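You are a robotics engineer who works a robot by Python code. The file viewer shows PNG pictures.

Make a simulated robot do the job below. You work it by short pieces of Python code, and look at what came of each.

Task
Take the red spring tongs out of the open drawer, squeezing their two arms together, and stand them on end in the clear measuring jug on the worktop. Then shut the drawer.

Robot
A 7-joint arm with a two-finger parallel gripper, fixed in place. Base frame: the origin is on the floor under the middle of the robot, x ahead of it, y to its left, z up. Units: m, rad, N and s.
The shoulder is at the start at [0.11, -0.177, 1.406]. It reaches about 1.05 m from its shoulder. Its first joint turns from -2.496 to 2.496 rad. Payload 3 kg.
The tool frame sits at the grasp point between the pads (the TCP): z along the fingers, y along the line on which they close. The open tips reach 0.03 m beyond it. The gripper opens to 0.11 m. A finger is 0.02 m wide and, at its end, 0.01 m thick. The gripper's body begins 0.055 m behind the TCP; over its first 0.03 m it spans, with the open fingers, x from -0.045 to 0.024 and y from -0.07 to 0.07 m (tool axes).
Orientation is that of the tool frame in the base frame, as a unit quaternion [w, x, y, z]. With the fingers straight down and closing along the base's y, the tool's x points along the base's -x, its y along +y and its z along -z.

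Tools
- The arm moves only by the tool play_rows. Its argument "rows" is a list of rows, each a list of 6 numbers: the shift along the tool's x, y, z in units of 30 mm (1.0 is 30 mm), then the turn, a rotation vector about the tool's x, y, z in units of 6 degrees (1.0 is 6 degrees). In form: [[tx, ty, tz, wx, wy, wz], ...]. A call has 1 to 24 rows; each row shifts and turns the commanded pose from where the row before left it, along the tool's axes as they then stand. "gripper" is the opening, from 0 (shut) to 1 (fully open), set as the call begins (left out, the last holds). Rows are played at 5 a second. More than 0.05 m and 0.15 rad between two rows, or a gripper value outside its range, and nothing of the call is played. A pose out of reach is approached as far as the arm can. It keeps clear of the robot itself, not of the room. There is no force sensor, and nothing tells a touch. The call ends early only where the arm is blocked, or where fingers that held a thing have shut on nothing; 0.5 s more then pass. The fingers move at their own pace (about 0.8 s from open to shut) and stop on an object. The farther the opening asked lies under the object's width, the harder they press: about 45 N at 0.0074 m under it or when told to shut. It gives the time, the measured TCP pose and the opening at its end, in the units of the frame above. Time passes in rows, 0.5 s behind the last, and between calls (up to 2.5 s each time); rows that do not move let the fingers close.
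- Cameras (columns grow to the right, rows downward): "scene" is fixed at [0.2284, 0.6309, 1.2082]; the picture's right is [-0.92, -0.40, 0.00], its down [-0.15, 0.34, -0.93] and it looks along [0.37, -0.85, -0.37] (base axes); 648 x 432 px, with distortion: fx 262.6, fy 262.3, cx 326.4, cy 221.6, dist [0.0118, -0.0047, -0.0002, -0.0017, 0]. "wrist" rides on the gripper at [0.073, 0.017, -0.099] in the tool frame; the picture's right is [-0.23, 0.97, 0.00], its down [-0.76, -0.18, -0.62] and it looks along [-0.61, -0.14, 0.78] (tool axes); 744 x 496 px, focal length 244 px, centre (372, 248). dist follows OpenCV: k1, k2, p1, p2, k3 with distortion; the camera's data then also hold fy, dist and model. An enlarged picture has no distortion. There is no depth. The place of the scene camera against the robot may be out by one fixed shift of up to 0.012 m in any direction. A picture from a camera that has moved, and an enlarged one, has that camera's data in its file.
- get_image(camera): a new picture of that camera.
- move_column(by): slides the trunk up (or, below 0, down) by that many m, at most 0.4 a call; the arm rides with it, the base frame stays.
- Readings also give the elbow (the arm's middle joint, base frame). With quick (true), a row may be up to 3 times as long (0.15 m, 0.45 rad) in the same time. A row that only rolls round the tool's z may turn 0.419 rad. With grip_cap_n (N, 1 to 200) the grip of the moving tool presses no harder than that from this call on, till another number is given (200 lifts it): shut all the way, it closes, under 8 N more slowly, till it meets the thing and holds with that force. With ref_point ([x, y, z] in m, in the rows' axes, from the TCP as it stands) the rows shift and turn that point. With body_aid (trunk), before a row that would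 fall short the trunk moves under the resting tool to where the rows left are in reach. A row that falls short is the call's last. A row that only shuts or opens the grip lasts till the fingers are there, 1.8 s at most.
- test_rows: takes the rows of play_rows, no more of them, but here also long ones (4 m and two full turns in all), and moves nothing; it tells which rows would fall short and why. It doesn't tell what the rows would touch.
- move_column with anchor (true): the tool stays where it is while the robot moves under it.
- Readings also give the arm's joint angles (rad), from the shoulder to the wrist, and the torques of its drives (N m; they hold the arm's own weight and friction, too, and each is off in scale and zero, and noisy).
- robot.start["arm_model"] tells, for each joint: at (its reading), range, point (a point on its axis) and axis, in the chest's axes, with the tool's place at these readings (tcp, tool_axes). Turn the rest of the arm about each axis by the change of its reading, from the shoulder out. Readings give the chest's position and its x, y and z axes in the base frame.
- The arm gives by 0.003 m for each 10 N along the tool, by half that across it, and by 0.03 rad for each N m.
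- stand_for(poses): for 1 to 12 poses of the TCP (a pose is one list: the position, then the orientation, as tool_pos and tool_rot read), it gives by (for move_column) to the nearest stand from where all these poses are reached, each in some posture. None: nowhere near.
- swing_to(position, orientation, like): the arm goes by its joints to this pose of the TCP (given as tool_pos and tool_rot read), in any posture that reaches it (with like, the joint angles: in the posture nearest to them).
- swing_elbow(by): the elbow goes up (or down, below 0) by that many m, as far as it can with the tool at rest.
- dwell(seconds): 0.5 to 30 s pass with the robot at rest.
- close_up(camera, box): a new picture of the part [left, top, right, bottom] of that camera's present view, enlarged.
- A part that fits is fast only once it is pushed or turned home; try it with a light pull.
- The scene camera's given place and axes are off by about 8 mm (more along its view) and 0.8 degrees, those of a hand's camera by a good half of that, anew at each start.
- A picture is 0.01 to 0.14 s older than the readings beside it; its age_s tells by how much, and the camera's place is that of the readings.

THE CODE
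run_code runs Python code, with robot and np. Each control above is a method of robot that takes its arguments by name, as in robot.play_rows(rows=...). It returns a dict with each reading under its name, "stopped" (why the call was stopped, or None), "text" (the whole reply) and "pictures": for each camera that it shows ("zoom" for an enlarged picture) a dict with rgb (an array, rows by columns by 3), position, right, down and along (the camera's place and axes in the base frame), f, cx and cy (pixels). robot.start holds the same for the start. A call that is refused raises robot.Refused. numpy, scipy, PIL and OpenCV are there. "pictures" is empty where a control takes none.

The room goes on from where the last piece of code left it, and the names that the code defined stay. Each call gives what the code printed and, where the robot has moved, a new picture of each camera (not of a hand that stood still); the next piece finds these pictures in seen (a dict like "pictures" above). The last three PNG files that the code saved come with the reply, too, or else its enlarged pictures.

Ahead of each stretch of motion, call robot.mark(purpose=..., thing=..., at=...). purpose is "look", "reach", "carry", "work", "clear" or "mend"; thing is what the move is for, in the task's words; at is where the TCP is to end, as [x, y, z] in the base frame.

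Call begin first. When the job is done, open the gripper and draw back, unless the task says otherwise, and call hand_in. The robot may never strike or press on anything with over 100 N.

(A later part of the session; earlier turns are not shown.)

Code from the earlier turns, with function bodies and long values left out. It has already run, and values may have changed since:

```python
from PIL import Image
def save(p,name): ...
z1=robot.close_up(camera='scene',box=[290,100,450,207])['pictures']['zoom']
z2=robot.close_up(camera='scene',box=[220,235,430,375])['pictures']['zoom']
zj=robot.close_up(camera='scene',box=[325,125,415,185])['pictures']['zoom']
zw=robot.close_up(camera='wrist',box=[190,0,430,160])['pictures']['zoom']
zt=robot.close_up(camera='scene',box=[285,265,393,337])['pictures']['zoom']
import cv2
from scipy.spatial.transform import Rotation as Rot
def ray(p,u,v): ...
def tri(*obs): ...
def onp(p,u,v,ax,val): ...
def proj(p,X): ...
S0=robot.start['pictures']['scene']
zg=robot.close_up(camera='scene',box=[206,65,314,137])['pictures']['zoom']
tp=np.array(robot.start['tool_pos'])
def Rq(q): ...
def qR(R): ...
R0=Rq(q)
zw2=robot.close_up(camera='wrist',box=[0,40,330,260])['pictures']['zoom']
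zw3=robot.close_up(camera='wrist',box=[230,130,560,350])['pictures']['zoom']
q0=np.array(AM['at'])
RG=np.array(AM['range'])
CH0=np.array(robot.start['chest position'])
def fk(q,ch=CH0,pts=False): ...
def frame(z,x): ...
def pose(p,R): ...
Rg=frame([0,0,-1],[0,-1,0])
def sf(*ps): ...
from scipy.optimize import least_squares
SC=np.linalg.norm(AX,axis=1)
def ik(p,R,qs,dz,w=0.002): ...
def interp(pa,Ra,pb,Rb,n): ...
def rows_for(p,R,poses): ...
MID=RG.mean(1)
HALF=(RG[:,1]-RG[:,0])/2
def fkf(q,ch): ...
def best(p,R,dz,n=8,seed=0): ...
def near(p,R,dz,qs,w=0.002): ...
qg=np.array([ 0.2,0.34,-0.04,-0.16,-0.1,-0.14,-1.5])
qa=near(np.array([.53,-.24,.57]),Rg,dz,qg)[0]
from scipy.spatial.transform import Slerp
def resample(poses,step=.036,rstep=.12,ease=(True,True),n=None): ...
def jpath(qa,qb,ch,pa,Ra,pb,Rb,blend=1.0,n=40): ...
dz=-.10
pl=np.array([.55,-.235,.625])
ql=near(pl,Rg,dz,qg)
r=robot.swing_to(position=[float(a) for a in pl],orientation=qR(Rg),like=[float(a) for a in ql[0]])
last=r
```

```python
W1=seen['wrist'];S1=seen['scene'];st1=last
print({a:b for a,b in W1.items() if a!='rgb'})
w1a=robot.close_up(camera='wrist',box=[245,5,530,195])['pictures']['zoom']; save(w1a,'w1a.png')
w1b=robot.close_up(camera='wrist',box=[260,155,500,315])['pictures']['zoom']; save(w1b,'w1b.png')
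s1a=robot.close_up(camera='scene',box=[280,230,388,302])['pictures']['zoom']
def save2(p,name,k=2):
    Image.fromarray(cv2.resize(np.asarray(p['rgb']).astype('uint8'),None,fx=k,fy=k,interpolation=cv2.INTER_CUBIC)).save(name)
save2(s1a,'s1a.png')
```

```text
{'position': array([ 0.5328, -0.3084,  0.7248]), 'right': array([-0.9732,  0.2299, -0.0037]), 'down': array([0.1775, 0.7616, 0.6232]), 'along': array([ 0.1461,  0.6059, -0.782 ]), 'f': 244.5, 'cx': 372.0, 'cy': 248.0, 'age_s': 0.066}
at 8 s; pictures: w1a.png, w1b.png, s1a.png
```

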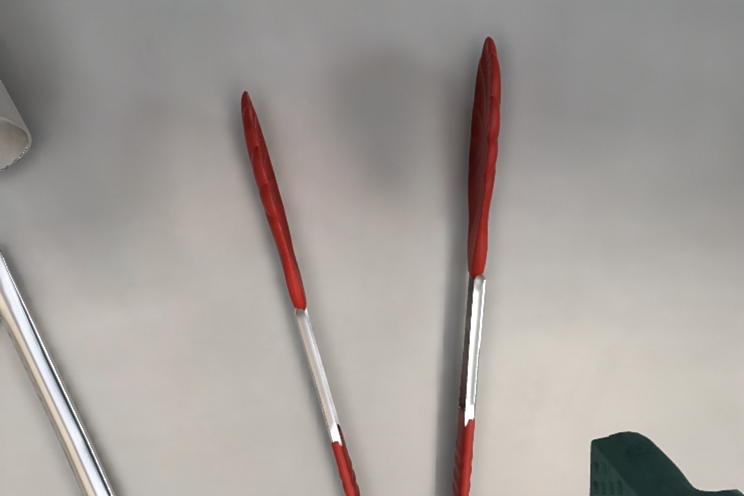

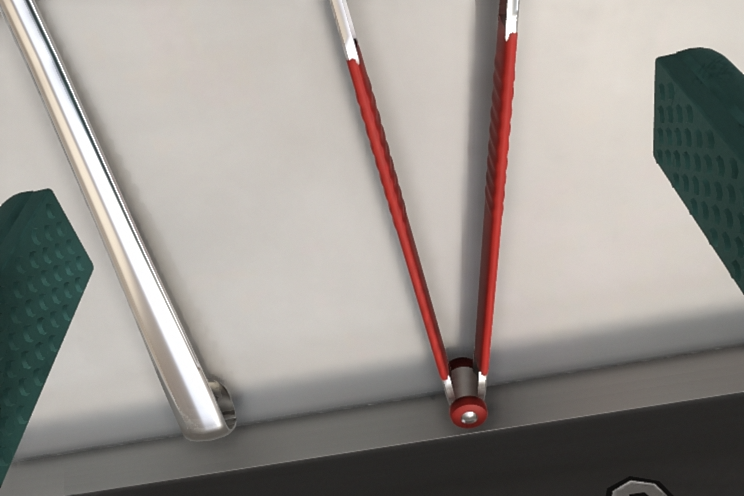

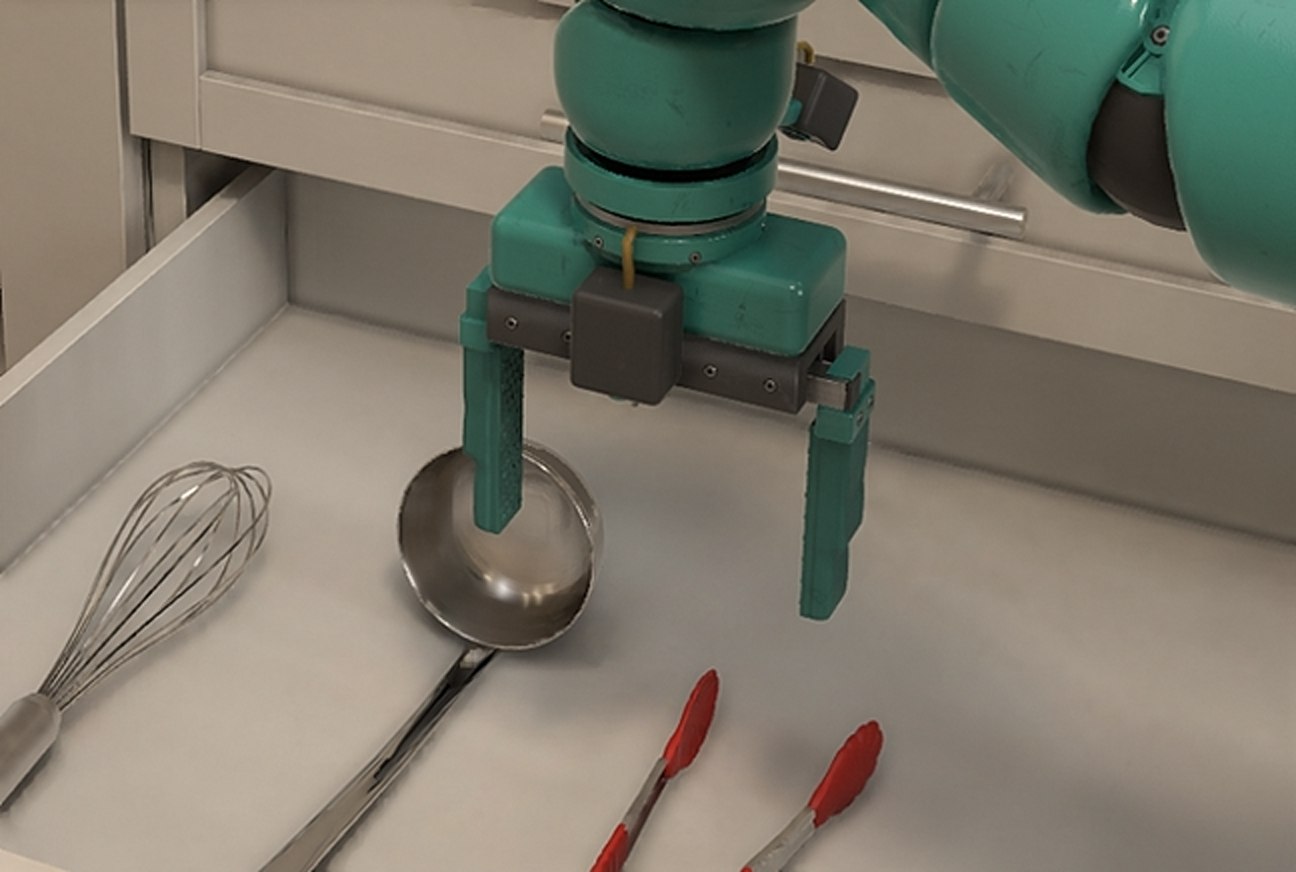

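```python
def is_scene(p): return np.linalg.norm(np.array(p['position'])-S0['position'])<1e-3
def corr(p,c):
    B=np.c_[p['right'],p['down'],p['along']];k=c[:6] if is_scene(p) else c[6:12]
    Bn=B@cv2.Rodrigues(np.array(k[3:],float))[0];o={a:b for a,b in p.items()}
    o.update(position=np.array(p['position'])+B@k[:3],right=Bn[:,0],down=Bn[:,1],along=Bn[:,2]);return o
def T(st,v): return np.array(st['tool_pos'])+Rq(st['tool_rot'])@np.array(v)
st0=robot.start
known=[(zw3,135,250,T(st0,[-.01,-.055,.03])),(zw3,105,194,T(st0,[.01,-.055,.03])),(zw3,543,170,T(st0,[-.01,.055,.03])),(zw3,545,99,T(st0,[.01,.055,.03])),
 (zg,571/2,799/2,T(st0,[.01,.055,.03])),(zg,773/2,777/2,T(st0,[-.01,-.055,.03])),(zg,832/2,780/2,T(st0,[.01,-.055,.03])),
 (s1a,250,267,T(st1,[-.01,-.055,.03])),(s1a,260.5,254,T(st1,[.01,-.055,.03])),(s1a,400.5,307.5,T(st1,[-.01,.055,.03]))]
pts={'tipA':[(zt,327,125),(zw,221,43),(w1a,245,91)],'tipB':[(zt,408,151),(w1a,489,37)],
 'rsA':[(zt,302,169),(zw,287,17),(w1a,301,310)],'rsB':[(zt,375,193),(w1a,479,276)],
 'srA':[(zt,280,202),(w1a,336,441)],'srB':[(zt,343,224),(w1a,470,420)],
 'neck':[(zt,209,115),(zw,284,198)],'lend':[(zw,568,110),(w1b,208,434)],
 'whisk':[(zw,468,323),(W1,190,238),(s1a,25,350)],
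 'fo':[(z2,35,166),(zw,689,439)],'fi':[(z2,44,159),(zw,671,443)],'h':[(z2,166,283),(zw,691,111)],'h2':[(z2,324,17),(zw,88,290)],
 'c1':[(z1,36,330),(zw2,415,417)],'c2':[(z1,223,352),(zw2,109,65)],'c3':[(z1,115,294),(zw2,183,473)]}
def BA(c0=np.zeros(12)):
    names=list(pts);X0=np.array([tri(*pts[n])[0] for n in names])
    def res(p,u,v,X,c,mm):
        pc=corr(p,c);d=np.linalg.norm(X-pc['position']);sig=np.hypot(1.2,p['f']*mm/d)
        if p.get('dist') is not None:
            o,dd=ray(p,u,v);u,v=proj(p,o+dd)
        return (proj(pc,X)-[u,v])/sig
    def f(x):
        c=x[:12];X=x[12:].reshape(-1,3)
        r=[c/np.array([.009,.009,.013,.01,.01,.01,.004,.004,.006,.006,.006,.006])]
        for p,u,v,Xk in known: r.append(res(p,u,v,Xk,c,.0008))
        for n,Xi in zip(names,X):
            for p,u,v in pts[n]: r.append(res(p,u,v,Xi,c,.001))
        return np.concatenate(r)
    s=least_squares(f,np.r_[c0,X0.ravel()],loss='soft_l1',x_scale=.01)
    cov=np.linalg.inv(s.jac.T@s.jac);sd=np.sqrt(np.diag(cov))
    print('cal',s.x[:12],'rms',np.sqrt((s.fun**2).mean()),'max',np.abs(s.fun).max())
    return s.x[:12],{n:(s.x[12+3*i:15+3*i],sd[12+3*i:15+3*i]) for i,n in enumerate(names)}
CAL,X=BA()
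for n in X: print(n,*X[n])
C=lambda p:corr(p,CAL)
zc=X['tipA'][0][2]
print('hinge top',[onp(C(w1b),468,415,2,z) for z in(zc+.01,zc+.015)],'bottom',[onp(C(w1b),461,368,2,z) for z in(zc-.01,zc-.015)])
for z in(.47,.475,.48,.485,.49):
    print(z,'floor side line',onp(C(s1a),144,152,2,z),onp(C(s1a),0,287,2,z),onp(C(zw),638,372,2,z),onp(C(zw),200,482,2,z),'front',onp(C(w1b),300,414,2,z),onp(C(w1b),700,349,2,z))
```

```text
cal [ 0.0099 -0.0069 -0.0036 -0.0059  0.0049 -0.0156  0.0005 -0.0002  0.0072  0.0013 -0.0006  0.0027] rms 0.6077687402624663 max 2.24022434212948
tipA [ 0.5555 -0.3169  0.493 ] [0.0009 0.0009 0.0022]
tipB [ 0.4901 -0.3124  0.4934] [0.0009 0.001  0.002 ]
rsA [ 0.5542 -0.2614  0.492 ] [0.0008 0.0009 0.0018]
rsB [ 0.4972 -0.2578  0.4918] [0.0009 0.001  0.0017]
srA [ 0.5532 -0.2171  0.4943] [0.001  0.0011 0.0016]
srB [ 0.505  -0.2137  0.4944] [0.0009 0.0011 0.0016]
neck [ 0.6533 -0.3179  0.4727] [0.0014 0.0025 0.003 ]
lend [ 0.6539 -0.068   0.498 ] [0.0013 0.0015 0.0021]
whisk [ 0.775  -0.1919  0.4939] [0.0015 0.0016 0.0019]
fo [ 0.8992 -0.0144  0.5745] [0.002  0.0019 0.0029]
fi [ 0.8988 -0.0306  0.5747] [0.0019 0.0019 0.0029]
h [0.6774 0.0253 0.5056] [0.0017 0.0014 0.0027]
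h2 [ 0.6765 -0.4261  0.652 ] [0.0014 0.0028 0.0037]
c1 [ 0.8465 -0.4716  0.912 ] [0.0026 0.0044 0.0035]
c2 [ 0.6088 -0.4752  0.9119] [0.0017 0.0034 0.0029]
c3 [ 0.8499 -0.7074  0.9131] [0.0037 0.0092 0.0053]
hinge top [array([ 0.5402, -0.0593,  0.503 ]), array([ 0.5401, -0.065 ,  0.508 ])] bottom [array([ 0.5397, -0.0673,  0.483 ]), array([ 0.5399, -0.0623,  0.478 ])]
0.47 floor side line [ 0.8558 -0.5307  0.47  ] [ 0.8563 -0.2836  0.47  ] [ 0.8567 -0.0452  0.47  ] [ 0.8535 -0.5154  0.47  ] front [ 0.6202 -0.0414  0.47  ] [ 0.4343 -0.0415  0.47  ]
0.475 floor side line [ 0.8515 -0.5229  0.475 ] [ 0.8521 -0.2775  0.475 ] [ 0.8557 -0.0455  0.475 ] [ 0.8525 -0.5127  0.475 ] front [ 0.6184 -0.0466  0.475 ] [ 0.4363 -0.0468  0.475 ]
0.48 floor side line [ 0.8473 -0.5151  0.48  ] [ 0.8478 -0.2714  0.48  ] [ 0.8546 -0.0457  0.48  ] [ 0.8515 -0.51    0.48  ] front [ 0.6167 -0.0519  0.48  ] [ 0.4383 -0.052   0.48  ]
0.485 floor side line [ 0.843  -0.5074  0.485 ] [ 0.8435 -0.2653  0.485 ] [ 0.8536 -0.0459  0.485 ] [ 0.8505 -0.5074  0.485 ] front [ 0.615  -0.0572  0.485 ] [ 0.4403 -0.0573  0.485 ]
0.49 floor side line [ 0.8387 -0.4996  0.49  ] [ 0.8393 -0.2592  0.49  ] [ 0.8526 -0.0461  0.49  ] [ 0.8495 -0.5047  0.49  ] front [ 0.6132 -0.0624  0.49  ] [ 0.4423 -0.0626  0.49  ]
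at 8 s; pictures: none, as the robot has not moved
```

```python
zj_=C(zj)
L=onp(zj_,249,346,2,.91);Rr=onp(zj_,378,350,2,.91);jc=(L+Rr)/2;print('jug base',jc,np.linalg.norm(L-Rr))
print('rim',onp(zj_,248,158,1,jc[1]),onp(zj_,402,163,1,jc[1]),onp(zj_,422,166,1,jc[1]))
hinge=np.array([.540,-.060]);tipm=(X['tipA'][0]+X['tipB'][0])[:2]/2
u=(tipm-hinge)/np.linalg.norm(tipm-hinge)
g=np.r_[hinge+u*.182,.5105];Rg2=frame([0,0,-1],[u[0],u[1],0]);print(g,u)
def cur(r=None):
    r=r or last
    return np.array(r['tool_pos']),Rq(r['tool_rot'])
def bez(P,Ra,Rb,n=60,r0=0.,r1=1.):
    from math import comb
    P=np.array(P,float);m=len(P)-1;rv=Rot.from_matrix(Rb@Ra.T).as_rotvec();out=[]
    for s in np.linspace(0,1,n+1):
        k=np.clip((s-r0)/(r1-r0),0,1);k=k*k*(3-2*k)
        out.append((sum(comb(m,i)*s**i*(1-s)**(m-i)*P[i] for i in range(m+1)),Rot.from_rotvec(rv*k).as_matrix()@Ra))
    return out
p,R=cur()
path=resample(bez([p,g+[0,0,.07],g+[0,0,.04],g],R,Rg2,r1=.6),step=.02)
rows=rows_for(p,R,path);t=robot.test_rows(rows=rows)['text'];print(len(rows),t)
if 'would fall short' not in t:
    robot.mark(purpose='reach',thing='red spring tongs',at=[float(a) for a in g])
    last=robot.play_rows(rows=rows,gripper=0.8);print(last['text'])
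    s2a=robot.close_up(camera='scene',box=[285,255,393,327])['pictures']['zoom'];save2(s2a,'s2a.png')
    w2a=robot.close_up(camera='wrist',box=[220,110,550,330])['pictures']['zoom'];save(w2a,'w2a.png')
```

```text
jug base [ 0.596  -0.8371  0.91  ] 0.10160451981999087
rim [ 0.6593 -0.8371  1.0521] [ 0.5389 -0.8371  1.0555] [ 0.5237 -0.8371  1.0543]
[ 0.5277 -0.2416  0.5105] [-0.0675 -0.9977]
8 every row is in reach
time_s: 10.1
tool_pos: [0.5259, -0.2425, 0.5109]
tool_rot: [-0.002, -0.683, 0.73, 0.004]
finger_gap: 0.0881
joint angles: [0.66, 0.056, -0.339, 0.305, -0.67, -0.49, -1.946]
joint torques: [0.06, 9.8, -6.5, 4.51, -0.06, 0.12, -0.04]
elbow: [0.3386, -0.1562, 0.8133]
joints allow a turn about the tool's z of: [4.887, -1.571]
trunk travel left (down, up): [-0.613, 0.277]
chest position: [0.0025, -0.0021, 1.2203]
chest axes: [[1.0, 0.0, -0.0013], [0.0, 1.0, 0.0014], [0.0013, -0.0014, 1.0]]
at 10 s; pictures: scene, wrist, s2a.png, w2a.png
```

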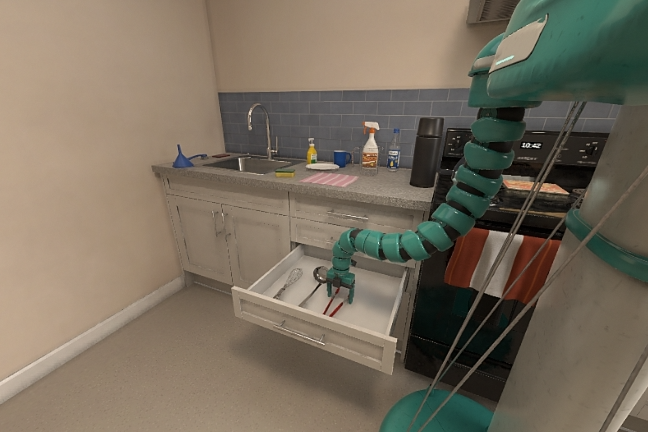

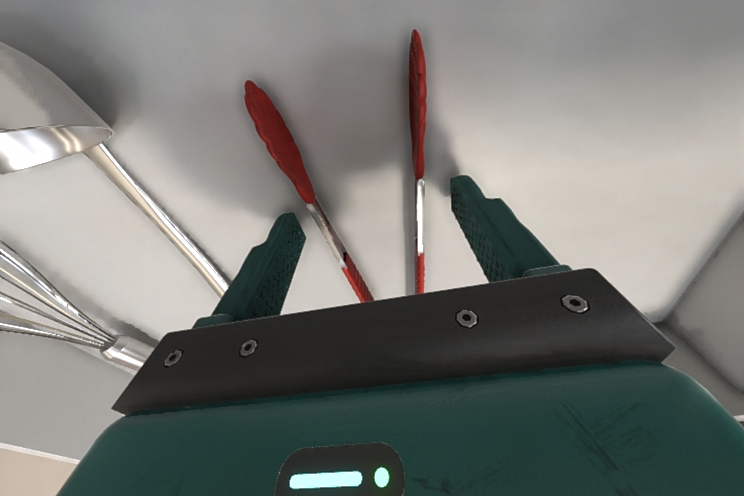

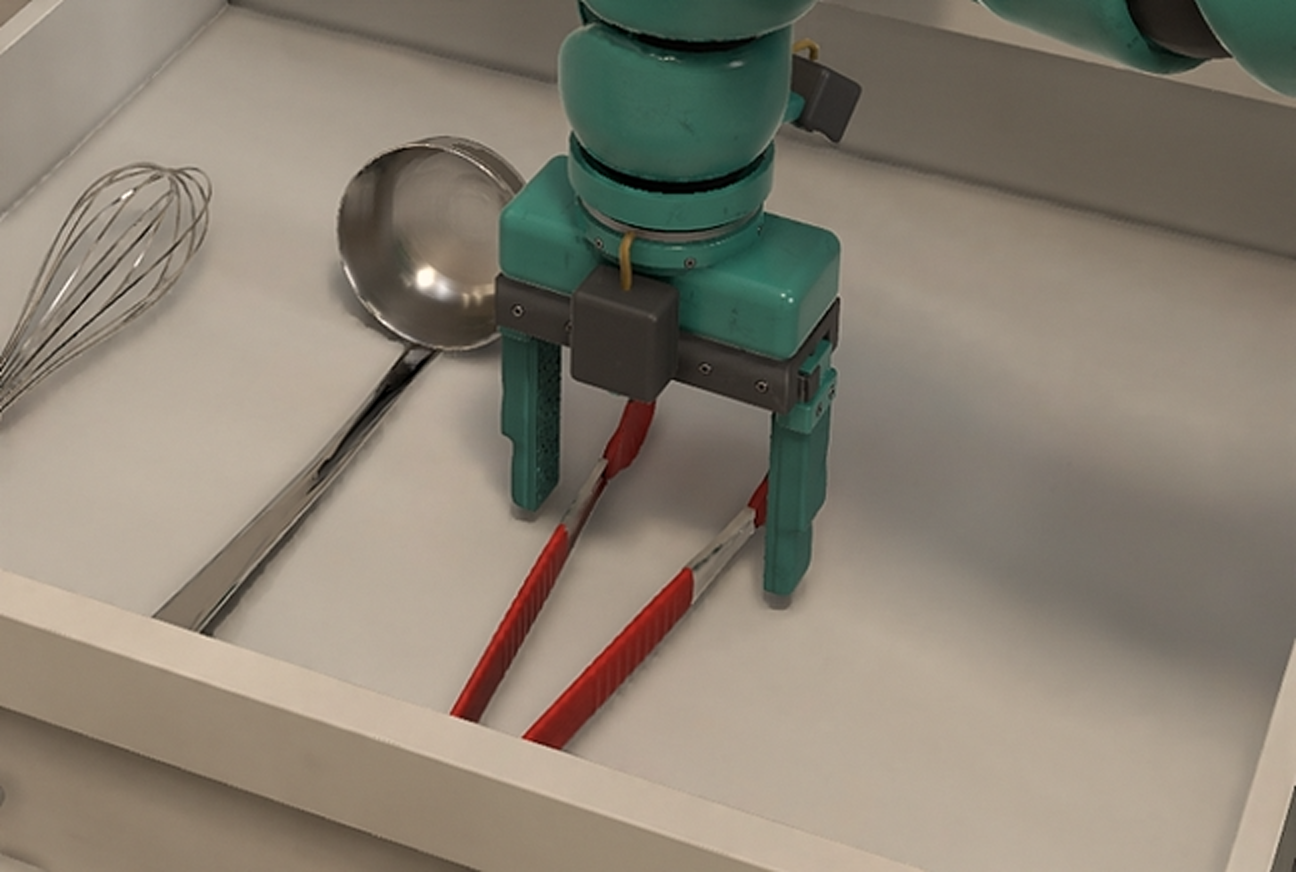

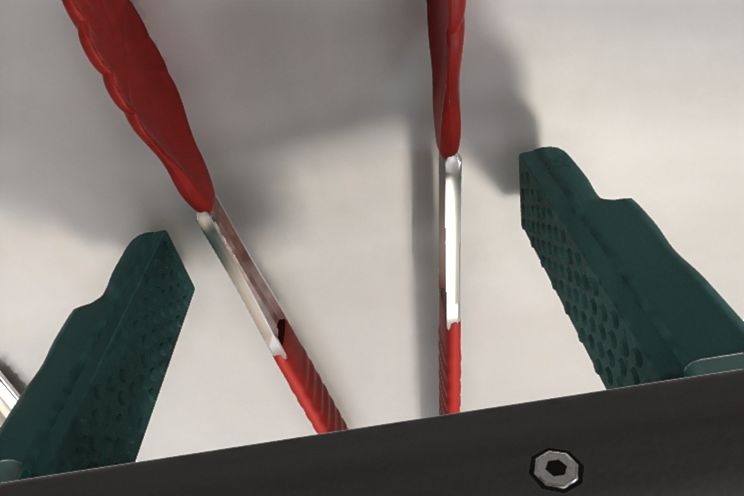

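```python
W2=seen['wrist'];st2=last
pts['tipA'].append((W2,247,80));pts['tipB'].append((W2,415,29))
pts['rsA'].append((w2a,203,212));pts['rsB'].append((w2a,452,156))
pts['srA'].append((w2a,280,357));pts['srB'].append((w2a,453,326))
CAL,X=BA(CAL)
p,R=cur()
for n in ['tipA','tipB','rsA','rsB','srA','srB']: print(n,*X[n],R.T@(X[n][0]-p))
```

```text
cal [ 0.0104 -0.0113 -0.0035 -0.0103  0.0043 -0.0165 -0.0003  0.0002  0.0063  0.0018  0.0035  0.0009] rms 0.6698406760153426 max 2.378980485704361
tipA [ 0.5554 -0.3177  0.4893] [0.0009 0.0008 0.0028] [ 0.0731 -0.0346  0.0211]
tipB [ 0.4897 -0.3133  0.4917] [0.0008 0.0009 0.002 ] [0.0731 0.0312 0.0193]
rsA [ 0.5542 -0.2617  0.4901] [0.0008 0.0009 0.0016] [ 0.0173 -0.0297  0.0205]
rsB [ 0.4969 -0.2583  0.4901] [0.0008 0.001  0.0016] [0.0177 0.0277 0.021 ]
srA [ 0.5528 -0.2168  0.4931] [0.0009 0.001  0.0015] [-0.0274 -0.0253  0.0177]
srB [ 0.5047 -0.2137  0.4933] [0.0008 0.001  0.0014] [-0.0273  0.0229  0.0179]
at 10 s; pictures: none, as the robot has not moved
```

```python
robot.mark(purpose='work',thing='red spring tongs: squeeze the two arms together',at=[float(a) for a in p+[0,0,-.0025]])
last=robot.play_rows(rows=[[0,0,.0025/.03,0,0,0]]+[[0]*6]*6,gripper=0.0,grip_cap_n=38);print(last['text'])
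s3a=robot.close_up(camera='scene',box=[285,255,393,327])['pictures']['zoom'];save2(s3a,'s3a.png')
```

```text
time_s: 12.1
tool_pos: [0.5265, -0.2423, 0.5093]
tool_rot: [0.002, -0.683, 0.731, 0.003]
finger_gap: 0.0258
joint angles: [0.661, 0.054, -0.337, 0.305, -0.663, -0.485, -1.95]
joint torques: [0.3, 8.75, -5.46, 1.32, -0.24, -1.15, 0.17]
elbow: [0.336, -0.1518, 0.818]
joints allow a turn about the tool's z of: [4.887, -1.571]
trunk travel left (down, up): [-0.613, 0.277]
chest position: [0.0025, -0.0021, 1.2204]
chest axes: [[1.0, 0.0, -0.0013], [0.0, 1.0, 0.0014], [0.0013, -0.0014, 1.0]]
at 12 s; pictures: scene, wrist, s3a.png
```

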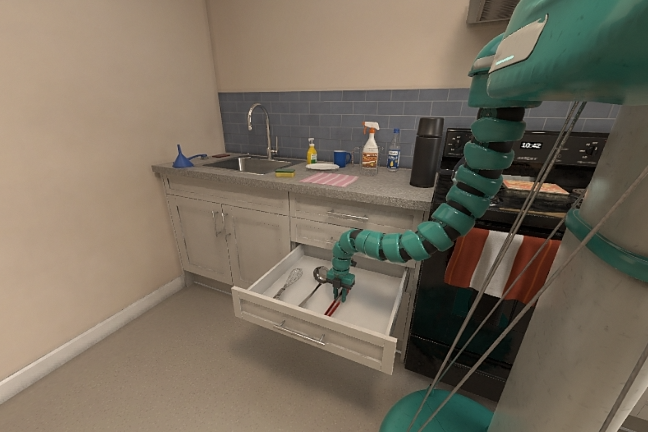

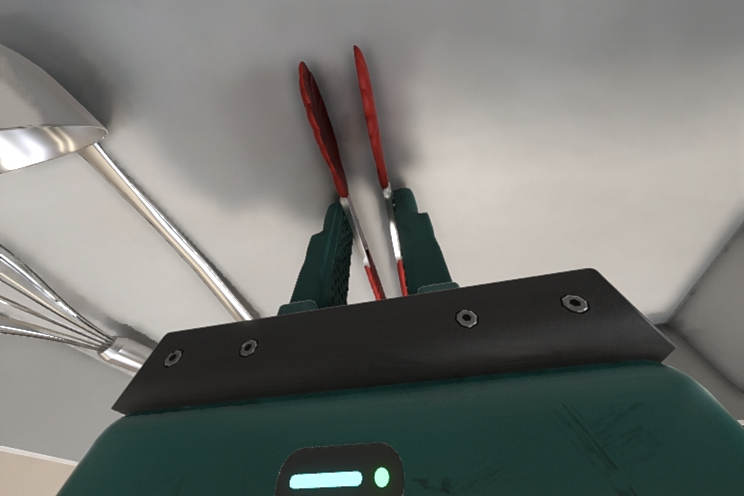

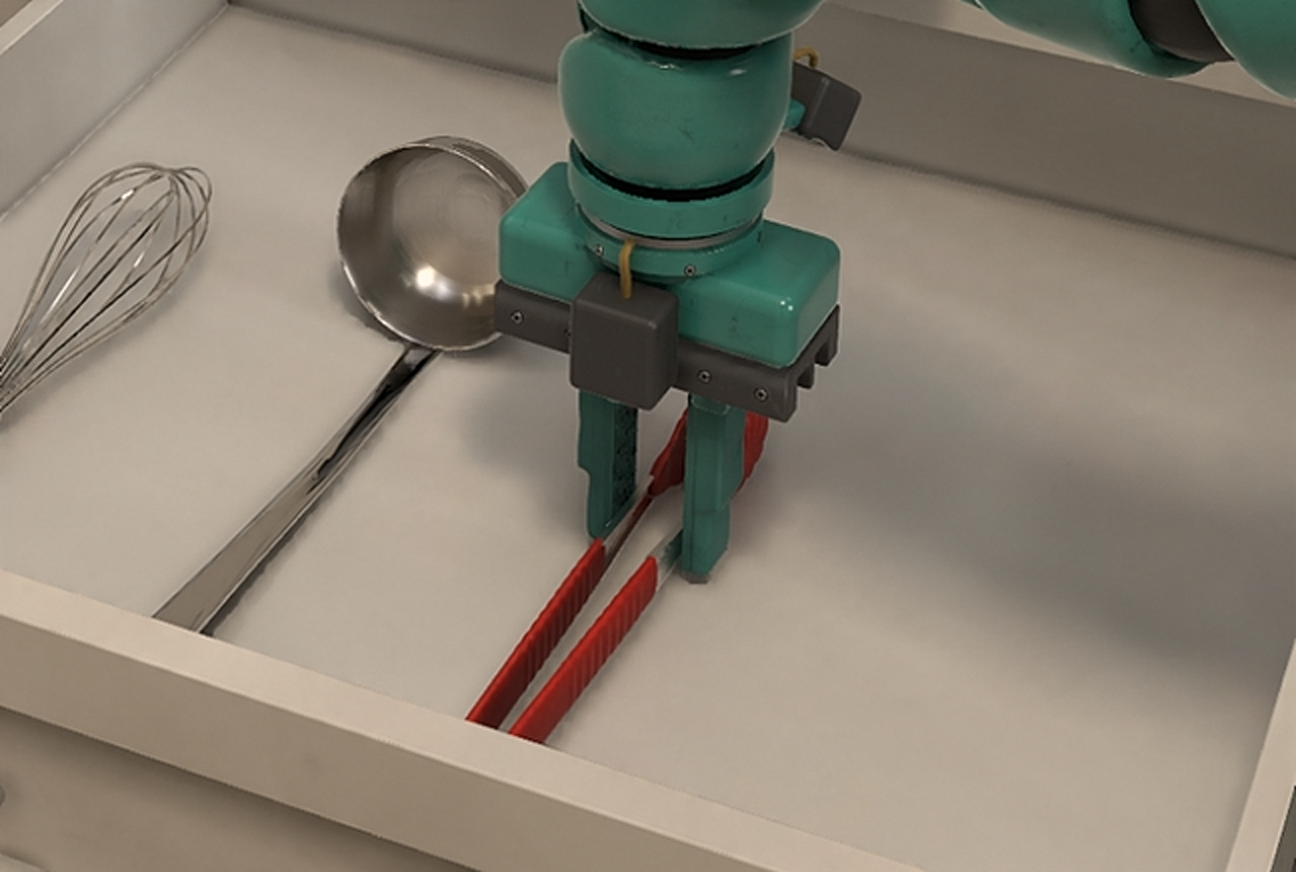

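```python
W3=seen['wrist'];st3=last
r=robot.get_image(camera='wrist');print(r['text'])
w3a=robot.close_up(camera='wrist',box=[170,35,575,305])['pictures']['zoom'];save(w3a,'w3a.png')
p,R=cur()
qc=np.array(last['joint angles']);ch=np.array(last['chest position'])
print(fkf(qc,ch))
for yaw in(0,15,30):
  a=np.radians(yaw);Rp=frame([np.sin(a),-np.cos(a),0],[0,0,1])
  for dz in(0,.15):
    for z in (1.28,1.105):
        pp=np.array([.597,-.835,z])-Rp[:,2]*.025
        print(yaw,dz,z,[(float(m),x.round(2).tolist(),fk(x,CH0+[0,0,dz],True)[2][3].round(2).tolist()) for m,x in best(pp,Rp,dz,n=8) if x[4]<0][:2])
```

```text
taken
(array([ 0.5179, -0.214 ,  0.5086]), array([[-0.065 , -0.9979,  0.0041],
       [-0.9979,  0.0651,  0.0044],
       [-0.0047, -0.0038, -1.    ]]))
0 0 1.28 [(0.74, [0.37, 0.51, 0.18, 0.08, -1.32, -0.29, -1.92], [0.52, -0.41, 1.25]), (0.74, [1.03, 0.45, -0.34, 0.19, -1.47, -0.4, -2.21], [0.49, -0.45, 1.2])]
0 0 1.105 [(0.56, [0.58, 0.38, 0.01, 0.09, -1.61, -0.32, -1.48], [0.5, -0.42, 1.11])]
0 0.15 1.28 [(0.54, [0.51, 0.4, 0.07, 0.09, -1.53, -0.31, -1.56], [0.51, -0.42, 1.28])]
0 0.15 1.105 []
15 0 1.28 [(0.78, [0.24, 0.53, 0.32, -0.01, -1.63, -0.14, -1.52], [0.5, -0.41, 1.28]), (0.89, [1.27, 0.41, -0.49, 0.28, -1.22, -0.35, -2.67], [0.44, -0.46, 1.18])]
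15 0 1.105 [(0.5, [0.35, 0.37, 0.23, 0.1, -1.44, -0.18, -1.49], [0.48, -0.42, 1.11]), (0.68, [1.14, 0.32, -0.38, 0.21, -1.64, -0.25, -2.04], [0.44, -0.43, 1.08])]
15 0.15 1.28 [(0.51, [0.31, 0.39, 0.26, 0.08, -1.45, -0.17, -1.48], [0.49, -0.41, 1.28]), (0.72, [1.19, 0.32, -0.42, 0.21, -1.6, -0.26, -2.15], [0.44, -0.43, 1.25])]
15 0.15 1.105 [(0.85, [0.88, 0.32, -0.1, -0.06, -2.44, -0.35, -0.54], [0.44, -0.46, 1.2])]
30 0 1.28 [(0.71, [0.24, 0.49, 0.39, 0.02, -1.91, -0.01, -1.16], [0.47, -0.43, 1.24]), (1.0, [1.56, 0.4, -0.62, 0.29, -0.85, -0.31, -3.0], [0.38, -0.48, 1.19])]
30 0 1.105 [(0.51, [0.35, 0.34, 0.29, 0.11, -1.47, -0.06, -1.38], [0.45, -0.43, 1.09]), (0.88, [1.48, 0.29, -0.55, 0.14, -1.92, -0.16, -1.89], [0.39, -0.45, 1.11])]
30 0.15 1.28 [(0.53, [0.32, 0.36, 0.32, 0.09, -1.51, -0.05, -1.34], [0.45, -0.43, 1.26]), (0.95, [1.54, 0.3, -0.6, 0.13, -1.86, -0.17, -1.96], [0.38, -0.46, 1.28])]
30 0.15 1.105 []
at 12 s; pictures: w3a.png
```

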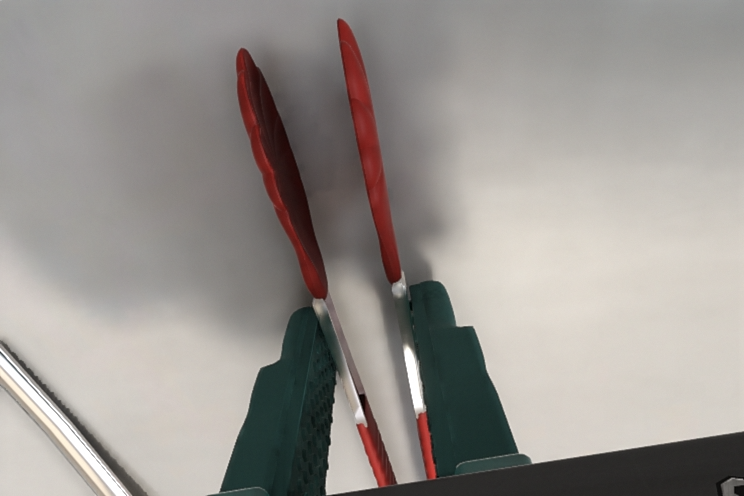

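```python
def jac(q,ch):
    p,R=fkf(q,ch);J=np.zeros((6,7))
    for i in range(7):
        d=q.copy();d[i]+=1e-5;pp,RR=fkf(d,ch);J[:3,i]=(pp-p)/1e-5;M=RR@R.T;J[3:,i]=np.array([M[2,1]-M[1,2],M[0,2]-M[2,0],M[1,0]-M[0,1]])/2e-5
    return p,R,J
def sim(q,ch,p0,path,W=np.ones(7),kn=0.):
    q=np.array(q,float);off=p0-fkf(q,ch)[0];out=[]
    for j,(pt,Rt) in enumerate(path):
        for it in range(12):
            p,R,J=jac(q,ch);e=np.r_[pt-off-p,.3*Rot.from_matrix(Rt@R.T).as_rotvec()];J[3:]*=.3
            w=1/W**2;
            for _ in range(3):
                Jp=(w[:,None]*J.T)@np.linalg.inv((J*w)@J.T+1e-5*np.eye(6))
                dq=.5*Jp@e+(np.eye(7)-Jp@J)@(kn*(w>1e-9)*(MID-q))
                hit=((q+dq<RG[:,0])&(dq<0))|((q+dq>RG[:,1])&(dq>0))
                if not hit.any():break
                w=np.where(hit,1e-12,w)
            q=np.clip(q+dq,RG[:,0],RG[:,1])
        out.append((q.copy(),np.linalg.norm(e)))
    return out
p1,R1=cur(st1)
for W,kn in[(np.ones(7),0),(SC,0),(np.sqrt(SC),0),(np.ones(7),.005),(1/HALF,0)]:
    print(sim(st1['joint angles'],ch,p1,path,W,kn)[-1])
print(st2['joint angles'])
from scipy.interpolate import CubicSpline
from scipy.spatial.transform import RotationSpline
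def spl(keys,n=200):
    P=np.array([k[0] for k in keys],float);Rs=Rot.from_matrix(np.array([k[1] for k in keys]))
    s=np.r_[0,np.cumsum(np.linalg.norm(np.diff(P,axis=0),axis=1)+.1*(Rs[:-1].inv()*Rs[1:]).magnitude())]
    cs=CubicSpline(s,P,bc_type='natural');rs=RotationSpline(s,Rs)
    return [(cs(x),rs(x).as_matrix()) for x in np.linspace(0,s[-1],n)]
def ori(pitch,yaw):  # pitch 0: fingers down, 90: level toward -y; yaw turns toward +x
    return Rot.from_euler('z',yaw,degrees=True).as_matrix()@Rot.from_euler('x',-pitch,degrees=True).as_matrix()@Rg
def check(p,R,dense,n=24):
    return robot.test_rows(rows=rows_for(p,R,resample(dense,n=n,ease=(False,False))))['text']
p,R=cur()
cands={}
for nm,(xm,yw) in dict(a=(.62,0),b=(.68,15),c=(.74,25),d=(.78,40)).items():
    keys=[(p,R),(p+[.002,-.008,.05],R),([.55,-.26,.64],ori(8,yw*.1-3)),([xm-.05,-.27,.85],ori(45,yw*.7)),([xm,-.36,1.10],ori(75,yw)),([xm*.6+.59*.4,-.57,1.26],ori(88,yw*.5+7)),([.592,-.78,1.285],ori(90,15))]
    cands[nm]=spl(keys);print(nm,check(p,R,cands[nm]))
```

```text
(array([ 0.5998,  0.0787, -0.3129,  0.2493, -0.6253, -0.4458, -1.7704]), np.float64(3.405558637216138e-06))
(array([ 0.4606,  0.0812, -0.2414,  0.2898, -0.4713, -0.4825, -1.7759]), np.float64(3.422559326414661e-06))
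(array([ 0.5535,  0.0792, -0.2904,  0.2648, -0.5746, -0.4589, -1.7797]), np.float64(3.40078541048615e-06))
(array([ 0.3334,  0.0848, -0.1667,  0.3135, -0.3227, -0.5083, -1.7347]), np.float64(7.223598145416872e-06))
(array([ 0.4902,  0.0805, -0.2576,  0.2826, -0.5046, -0.4753, -1.7799]), np.float64(3.387034182272271e-06))
[0.66, 0.056, -0.339, 0.305, -0.67, -0.49, -1.946]
a every row is in reach
b every row is in reach
c every row is in reach
d every row is in reach
at 12 s; pictures: scene, wrist
```

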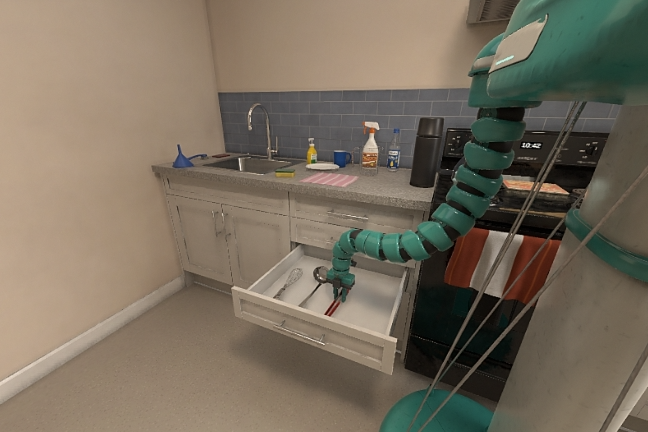

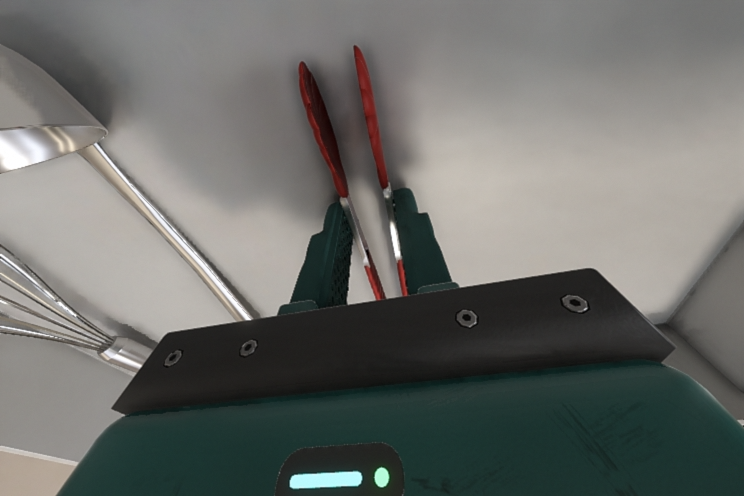

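```python
HE=np.array([-.192,0,.022]);TI=np.array([.075,0,.022])
for nm in 'ab':
    d=cands[nm];pe,Re=d[-1]
    full=d+interp(pe,Re,np.array([.591,-.812,1.28]),Re,5)+interp(np.array([.591,-.812,1.28]),Re,np.array([.591,-.812,1.105]),Re,10)
    print(nm,check(p,R,full))
    ps=resample(full,step=.07,rstep=.25,ease=(False,False))
    for (pt,Rt),(qq,e) in zip(ps,sim(qc,ch,p,ps)):
        P=fk(qq,ch,True)[2]
        print(pt.round(2),'hinge',(pt+Rt@HE).round(2),'tip',(pt+Rt@TI).round(2),qq.round(2),round(e,3),P[2].round(2),P[3].round(2))
```

```text
a every row is in reach
[ 0.53 -0.25  0.58] hinge [ 0.54 -0.06  0.55] tip [ 0.53 -0.33  0.56] [ 0.58  0.05 -0.37  0.41 -0.76 -0.59 -2.12] 0.0 [ 0.22 -0.23  1.03] [ 0.36 -0.11  0.84]
[ 0.55 -0.26  0.64] hinge [ 0.56 -0.07  0.59] tip [ 0.55 -0.34  0.63] [ 0.39  0.09 -0.37  0.46 -0.94 -0.65 -2.15] 0.0 [ 0.24 -0.21  1.03] [ 0.37 -0.07  0.85]
[ 0.56 -0.26  0.71] hinge [ 0.57 -0.09  0.62] tip [ 0.56 -0.34  0.72] [ 0.19  0.13 -0.35  0.48 -1.19 -0.68 -2.2 ] 0.0 [ 0.26 -0.19  1.03] [ 0.39 -0.04  0.86]
[ 0.57 -0.27  0.78] hinge [ 0.57 -0.12  0.66] tip [ 0.56 -0.34  0.8 ] [ 0.04  0.17 -0.34  0.48 -1.47 -0.68 -2.28] 0.0 [ 0.27 -0.16  1.04] [ 0.4  -0.01  0.87]
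[ 0.57 -0.27  0.85] hinge [ 0.57 -0.15  0.7 ] tip [ 0.57 -0.34  0.89] [-0.07  0.21 -0.3   0.48 -1.68 -0.68 -2.37] 0.0 [ 0.28 -0.14  1.05] [0.41 0.01 0.89]
[ 0.58 -0.28  0.92] hinge [ 0.58 -0.19  0.75] tip [ 0.58 -0.34  0.96] [-0.13  0.24 -0.26  0.46 -1.81 -0.67 -2.46] 0.0 [ 0.29 -0.13  1.06] [0.44 0.02 0.9 ]
[ 0.6  -0.3   0.98] hinge [ 0.6  -0.23  0.8 ] tip [ 0.6  -0.35  1.04] [-0.13  0.28 -0.23  0.45 -1.89 -0.65 -2.55] 0.0 [ 0.3  -0.13  1.07] [0.47 0.01 0.93]
[ 0.61 -0.32  1.04] hinge [ 0.61 -0.28  0.85] tip [ 0.61 -0.37  1.1 ] [-0.11  0.31 -0.21  0.43 -1.92 -0.62 -2.63] 0.0 [ 0.31 -0.14  1.08] [ 0.5  -0.01  0.95]
[ 0.62 -0.36  1.1 ] hinge [ 0.62 -0.33  0.91] tip [ 0.62 -0.4   1.17] [-0.05  0.35 -0.2   0.43 -1.92 -0.59 -2.73] 0.0 [ 0.32 -0.15  1.09] [ 0.53 -0.03  0.99]
[ 0.62 -0.4   1.15] hinge [ 0.62 -0.39  0.96] tip [ 0.62 -0.44  1.22] [ 0.03  0.38 -0.21  0.43 -1.89 -0.55 -2.86] 0.0 [ 0.33 -0.16  1.1 ] [ 0.55 -0.06  1.02]
[ 0.62 -0.46  1.2 ] hinge [ 0.62 -0.46  1.01] tip [ 0.62 -0.49  1.27] [ 0.16  0.41 -0.25  0.44 -1.83 -0.52 -3.  ] 0.0 [ 0.33 -0.19  1.11] [ 0.57 -0.11  1.05]
[ 0.61 -0.51  1.24] hinge [ 0.61 -0.52  1.04] tip [ 0.62 -0.54  1.31] [ 0.47  0.42 -0.45  0.42 -1.9  -0.48 -3.  ] 0.0 [ 0.32 -0.26  1.11] [ 0.55 -0.15  1.09]
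[ 0.61 -0.58  1.26] hinge [ 0.61 -0.59  1.07] tip [ 0.61 -0.6   1.34] [ 0.73  0.44 -0.55  0.4  -1.82 -0.47 -3.  ] 0.0 [ 0.29 -0.31  1.12] [ 0.53 -0.22  1.11]
[ 0.6  -0.64  1.28] hinge [ 0.6  -0.66  1.08] tip [ 0.61 -0.67  1.35] [ 0.94  0.45 -0.59  0.38 -1.65 -0.46 -3.  ] 0.0 [ 0.26 -0.35  1.12] [ 0.51 -0.29  1.12]
[ 0.6  -0.71  1.28] hinge [ 0.6  -0.73  1.09] tip [ 0.6  -0.73  1.36] [ 1.1   0.46 -0.58  0.37 -1.43 -0.46 -2.98] 0.0 [ 0.23 -0.37  1.13] [ 0.49 -0.36  1.13]
[ 0.59 -0.78  1.28] hinge [ 0.6  -0.8   1.09] tip [ 0.6  -0.8   1.36] [ 1.23  0.47 -0.53  0.34 -1.18 -0.44 -2.92] 0.0 [ 0.21 -0.39  1.13] [ 0.46 -0.43  1.13]
[ 0.59 -0.81  1.24] hinge [ 0.6  -0.83  1.05] tip [ 0.6  -0.83  1.32] [ 1.23  0.44 -0.5   0.33 -1.14 -0.41 -2.88] 0.0 [ 0.2  -0.38  1.12] [ 0.46 -0.45  1.11]
[ 0.59 -0.81  1.17] hinge [ 0.6  -0.83  0.98] tip [ 0.6  -0.83  1.25] [ 1.21  0.39 -0.49  0.34 -1.18 -0.36 -2.9 ] 0.0 [ 0.21 -0.37  1.1 ] [ 0.46 -0.43  1.06]
[ 0.59 -0.81  1.1 ] hinge [ 0.6  -0.83  0.91] tip [ 0.6  -0.83  1.18] [ 1.17  0.34 -0.46  0.35 -1.19 -0.32 -2.86] 0.0 [ 0.21 -0.36  1.08] [ 0.46 -0.41  1.02]
b every row is in reach
[ 0.53 -0.25  0.57] hinge [ 0.54 -0.06  0.55] tip [ 0.53 -0.33  0.55] [ 0.58  0.05 -0.37  0.41 -0.75 -0.58 -2.12] 0.0 [ 0.22 -0.23  1.03] [ 0.36 -0.11  0.84]
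[ 0.55 -0.26  0.64] hinge [ 0.55 -0.07  0.59] tip [ 0.55 -0.34  0.63] [ 0.4   0.08 -0.37  0.46 -0.92 -0.64 -2.18] 0.0 [ 0.24 -0.21  1.03] [ 0.37 -0.08  0.85]
[ 0.57 -0.26  0.7 ] hinge [ 0.57 -0.09  0.62] tip [ 0.58 -0.34  0.7 ] [ 0.2   0.13 -0.33  0.48 -1.1  -0.68 -2.23] 0.0 [ 0.26 -0.19  1.03] [ 0.39 -0.05  0.85]
[ 0.6  -0.26  0.76] hinge [ 0.58 -0.11  0.65] tip [ 0.61 -0.34  0.78] [ 0.07  0.17 -0.31  0.47 -1.3  -0.68 -2.3 ] 0.0 [ 0.28 -0.17  1.04] [ 0.41 -0.03  0.87]
[ 0.62 -0.27  0.82] hinge [ 0.6  -0.14  0.68] tip [ 0.63 -0.34  0.86] [-0.04  0.21 -0.27  0.46 -1.43 -0.67 -2.39] 0.0 [ 0.29 -0.15  1.05] [ 0.43 -0.01  0.88]
[ 0.64 -0.28  0.89] hinge [ 0.62 -0.17  0.72] tip [ 0.66 -0.34  0.93] [-0.11  0.24 -0.23  0.45 -1.53 -0.66 -2.48] 0.0 [ 0.29 -0.14  1.06] [ 0.45 -0.    0.9 ]
[ 0.66 -0.29  0.95] hinge [ 0.64 -0.21  0.77] tip [ 0.67 -0.35  1.  ] [-0.14  0.27 -0.2   0.45 -1.6  -0.63 -2.58] 0.0 [ 0.3  -0.13  1.07] [ 0.47 -0.    0.92]
[ 0.67 -0.31  1.01] hinge [ 0.66 -0.26  0.83] tip [ 0.68 -0.36  1.07] [-0.14  0.31 -0.18  0.45 -1.63 -0.61 -2.69] 0.0 [ 0.31 -0.13  1.07] [ 0.5  -0.01  0.94]
[ 0.68 -0.34  1.07] hinge [ 0.67 -0.3   0.88] tip [ 0.69 -0.38  1.14] [-0.11  0.34 -0.16  0.45 -1.64 -0.58 -2.8 ] 0.0 [ 0.32 -0.13  1.08] [ 0.52 -0.03  0.97]
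[ 0.68 -0.38  1.13] hinge [ 0.67 -0.36  0.93] tip [ 0.69 -0.42  1.19] [-0.05  0.37 -0.15  0.45 -1.62 -0.56 -2.93] 0.0 [ 0.32 -0.15  1.09] [ 0.55 -0.06  1.  ]
[ 0.67 -0.42  1.17] hinge [ 0.67 -0.42  0.98] tip [ 0.68 -0.46  1.24] [ 0.19  0.39 -0.33  0.44 -1.75 -0.5  -2.98] 0.0 [ 0.33 -0.2   1.1 ] [ 0.55 -0.08  1.04]
[ 0.67 -0.48  1.21] hinge [ 0.67 -0.48  1.02] tip [ 0.67 -0.5   1.29] [ 0.42  0.41 -0.46  0.42 -1.79 -0.48 -3.  ] 0.0 [ 0.32 -0.25  1.11] [ 0.55 -0.12  1.08]
[ 0.65 -0.53  1.25] hinge [ 0.66 -0.55  1.05] tip [ 0.66 -0.56  1.32] [ 0.63  0.43 -0.54  0.4  -1.77 -0.46 -3.  ] 0.0 [ 0.3  -0.29  1.12] [ 0.54 -0.18  1.1 ]
[ 0.64 -0.59  1.27] hinge [ 0.64 -0.61  1.07] tip [ 0.64 -0.62  1.34] [ 0.83  0.44 -0.58  0.39 -1.67 -0.46 -3.  ] 0.0 [ 0.28 -0.33  1.12] [ 0.52 -0.24  1.11]
[ 0.62 -0.66  1.28] hinge [ 0.63 -0.68  1.09] tip [ 0.63 -0.68  1.35] [ 0.99  0.45 -0.59  0.37 -1.52 -0.46 -3.  ] 0.0 [ 0.25 -0.36  1.12] [ 0.51 -0.31  1.12]
[ 0.61 -0.72  1.28] hinge [ 0.61 -0.74  1.09] tip [ 0.61 -0.74  1.36] [ 1.12  0.46 -0.56  0.36 -1.34 -0.45 -2.98] 0.0 [ 0.23 -0.37  1.13] [ 0.49 -0.37  1.13]
[ 0.59 -0.79  1.28] hinge [ 0.6  -0.81  1.09] tip [ 0.6  -0.81  1.36] [ 1.22  0.47 -0.51  0.34 -1.15 -0.44 -2.92] 0.0 [ 0.21 -0.38  1.13] [ 0.46 -0.44  1.13]
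[ 0.59 -0.81  1.24] hinge [ 0.6  -0.83  1.05] tip [ 0.6  -0.83  1.31] [ 1.22  0.44 -0.49  0.33 -1.13 -0.4  -2.9 ] 0.0 [ 0.21 -0.38  1.12] [ 0.46 -0.45  1.1 ]
[ 0.59 -0.81  1.17] hinge [ 0.6  -0.83  0.98] tip [ 0.6  -0.83  1.25] [ 1.2   0.38 -0.48  0.35 -1.17 -0.36 -2.91] 0.0 [ 0.21 -0.37  1.1 ] [ 0.46 -0.43  1.06]
[ 0.59 -0.81  1.1 ] hinge [ 0.6  -0.83  0.91] tip [ 0.6  -0.83  1.18] [ 1.16  0.34 -0.45  0.35 -1.18 -0.32 -2.88] 0.0 [ 0.21 -0.36  1.08] [ 0.46 -0.41  1.02]
at 12 s; pictures: scene, wrist
```

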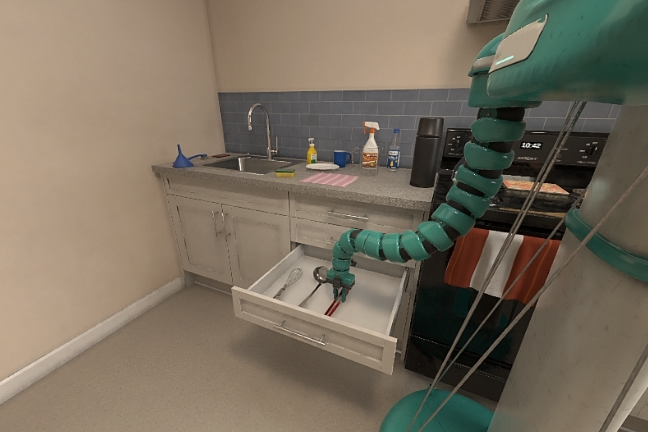

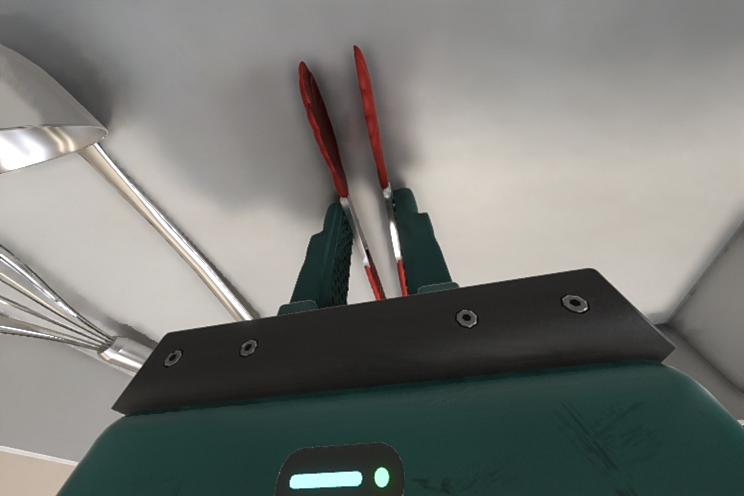

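```python
keys=[(p,R),(p+[.002,-.008,.05],R),([.548,-.26,.64],ori(8,-2)),([.60,-.27,.85],ori(45,8)),([.64,-.35,1.10],ori(75,12)),([.625,-.55,1.255],ori(88,14)),([.592,-.78,1.285],ori(90,15))]
D=spl(keys)
i1=int(np.argmin([abs(a[0][2]-.64) for a in D]));i2=int(np.argmin([abs(a[0][1]+.55) for a in D]))
def play(dense,step=.036,rstep=.11,ease=(True,True),start=None,**kw):
    global last
    p_,R_=start or cur()
    rows=rows_for(p_,R_,resample(dense,step=step,rstep=rstep,ease=ease))
    assert len(rows)<=24,len(rows)
    t=robot.test_rows(rows=rows)['text']
    assert 'would fall short' not in t,t
    last=robot.play_rows(rows=rows,**kw);print(len(rows),'rows',last['stopped']);print(last['text'])
robot.mark(purpose='carry',thing='red spring tongs',at=[.591,-.812,1.108])
play(D[:i1+1],step=.025,gripper=0.0,grip_cap_n=45)
s4a=robot.close_up(camera='scene',box=[285,225,393,297])['pictures']['zoom'];save2(s4a,'s4a.png')
w4a=robot.close_up(camera='wrist',box=[170,35,575,305])['pictures']['zoom'];save(w4a,'w4a.png')
```

```text
8 rows None
time_s: 14.1
tool_pos: [0.5491, -0.2592, 0.6374]
tool_rot: [-0.054, -0.693, 0.717, -0.048]
finger_gap: 0.0088
joint angles: [0.375, 0.075, -0.353, 0.424, -0.866, -0.611, -2.04]
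joint torques: [-0.4, 12.46, -5.81, 5.3, -0.31, 0.22, 0.18]
elbow: [0.356, -0.1222, 0.8608]
joints allow a turn about the tool's z of: [5.061, -1.222]
trunk travel left (down, up): [-0.613, 0.277]
chest position: [0.0027, -0.0021, 1.2202]
chest axes: [[1.0, 0.0, -0.0014], [0.0, 1.0, 0.0013], [0.0014, -0.0013, 1.0]]
at 14 s; pictures: scene, wrist, s4a.png, w4a.png
```

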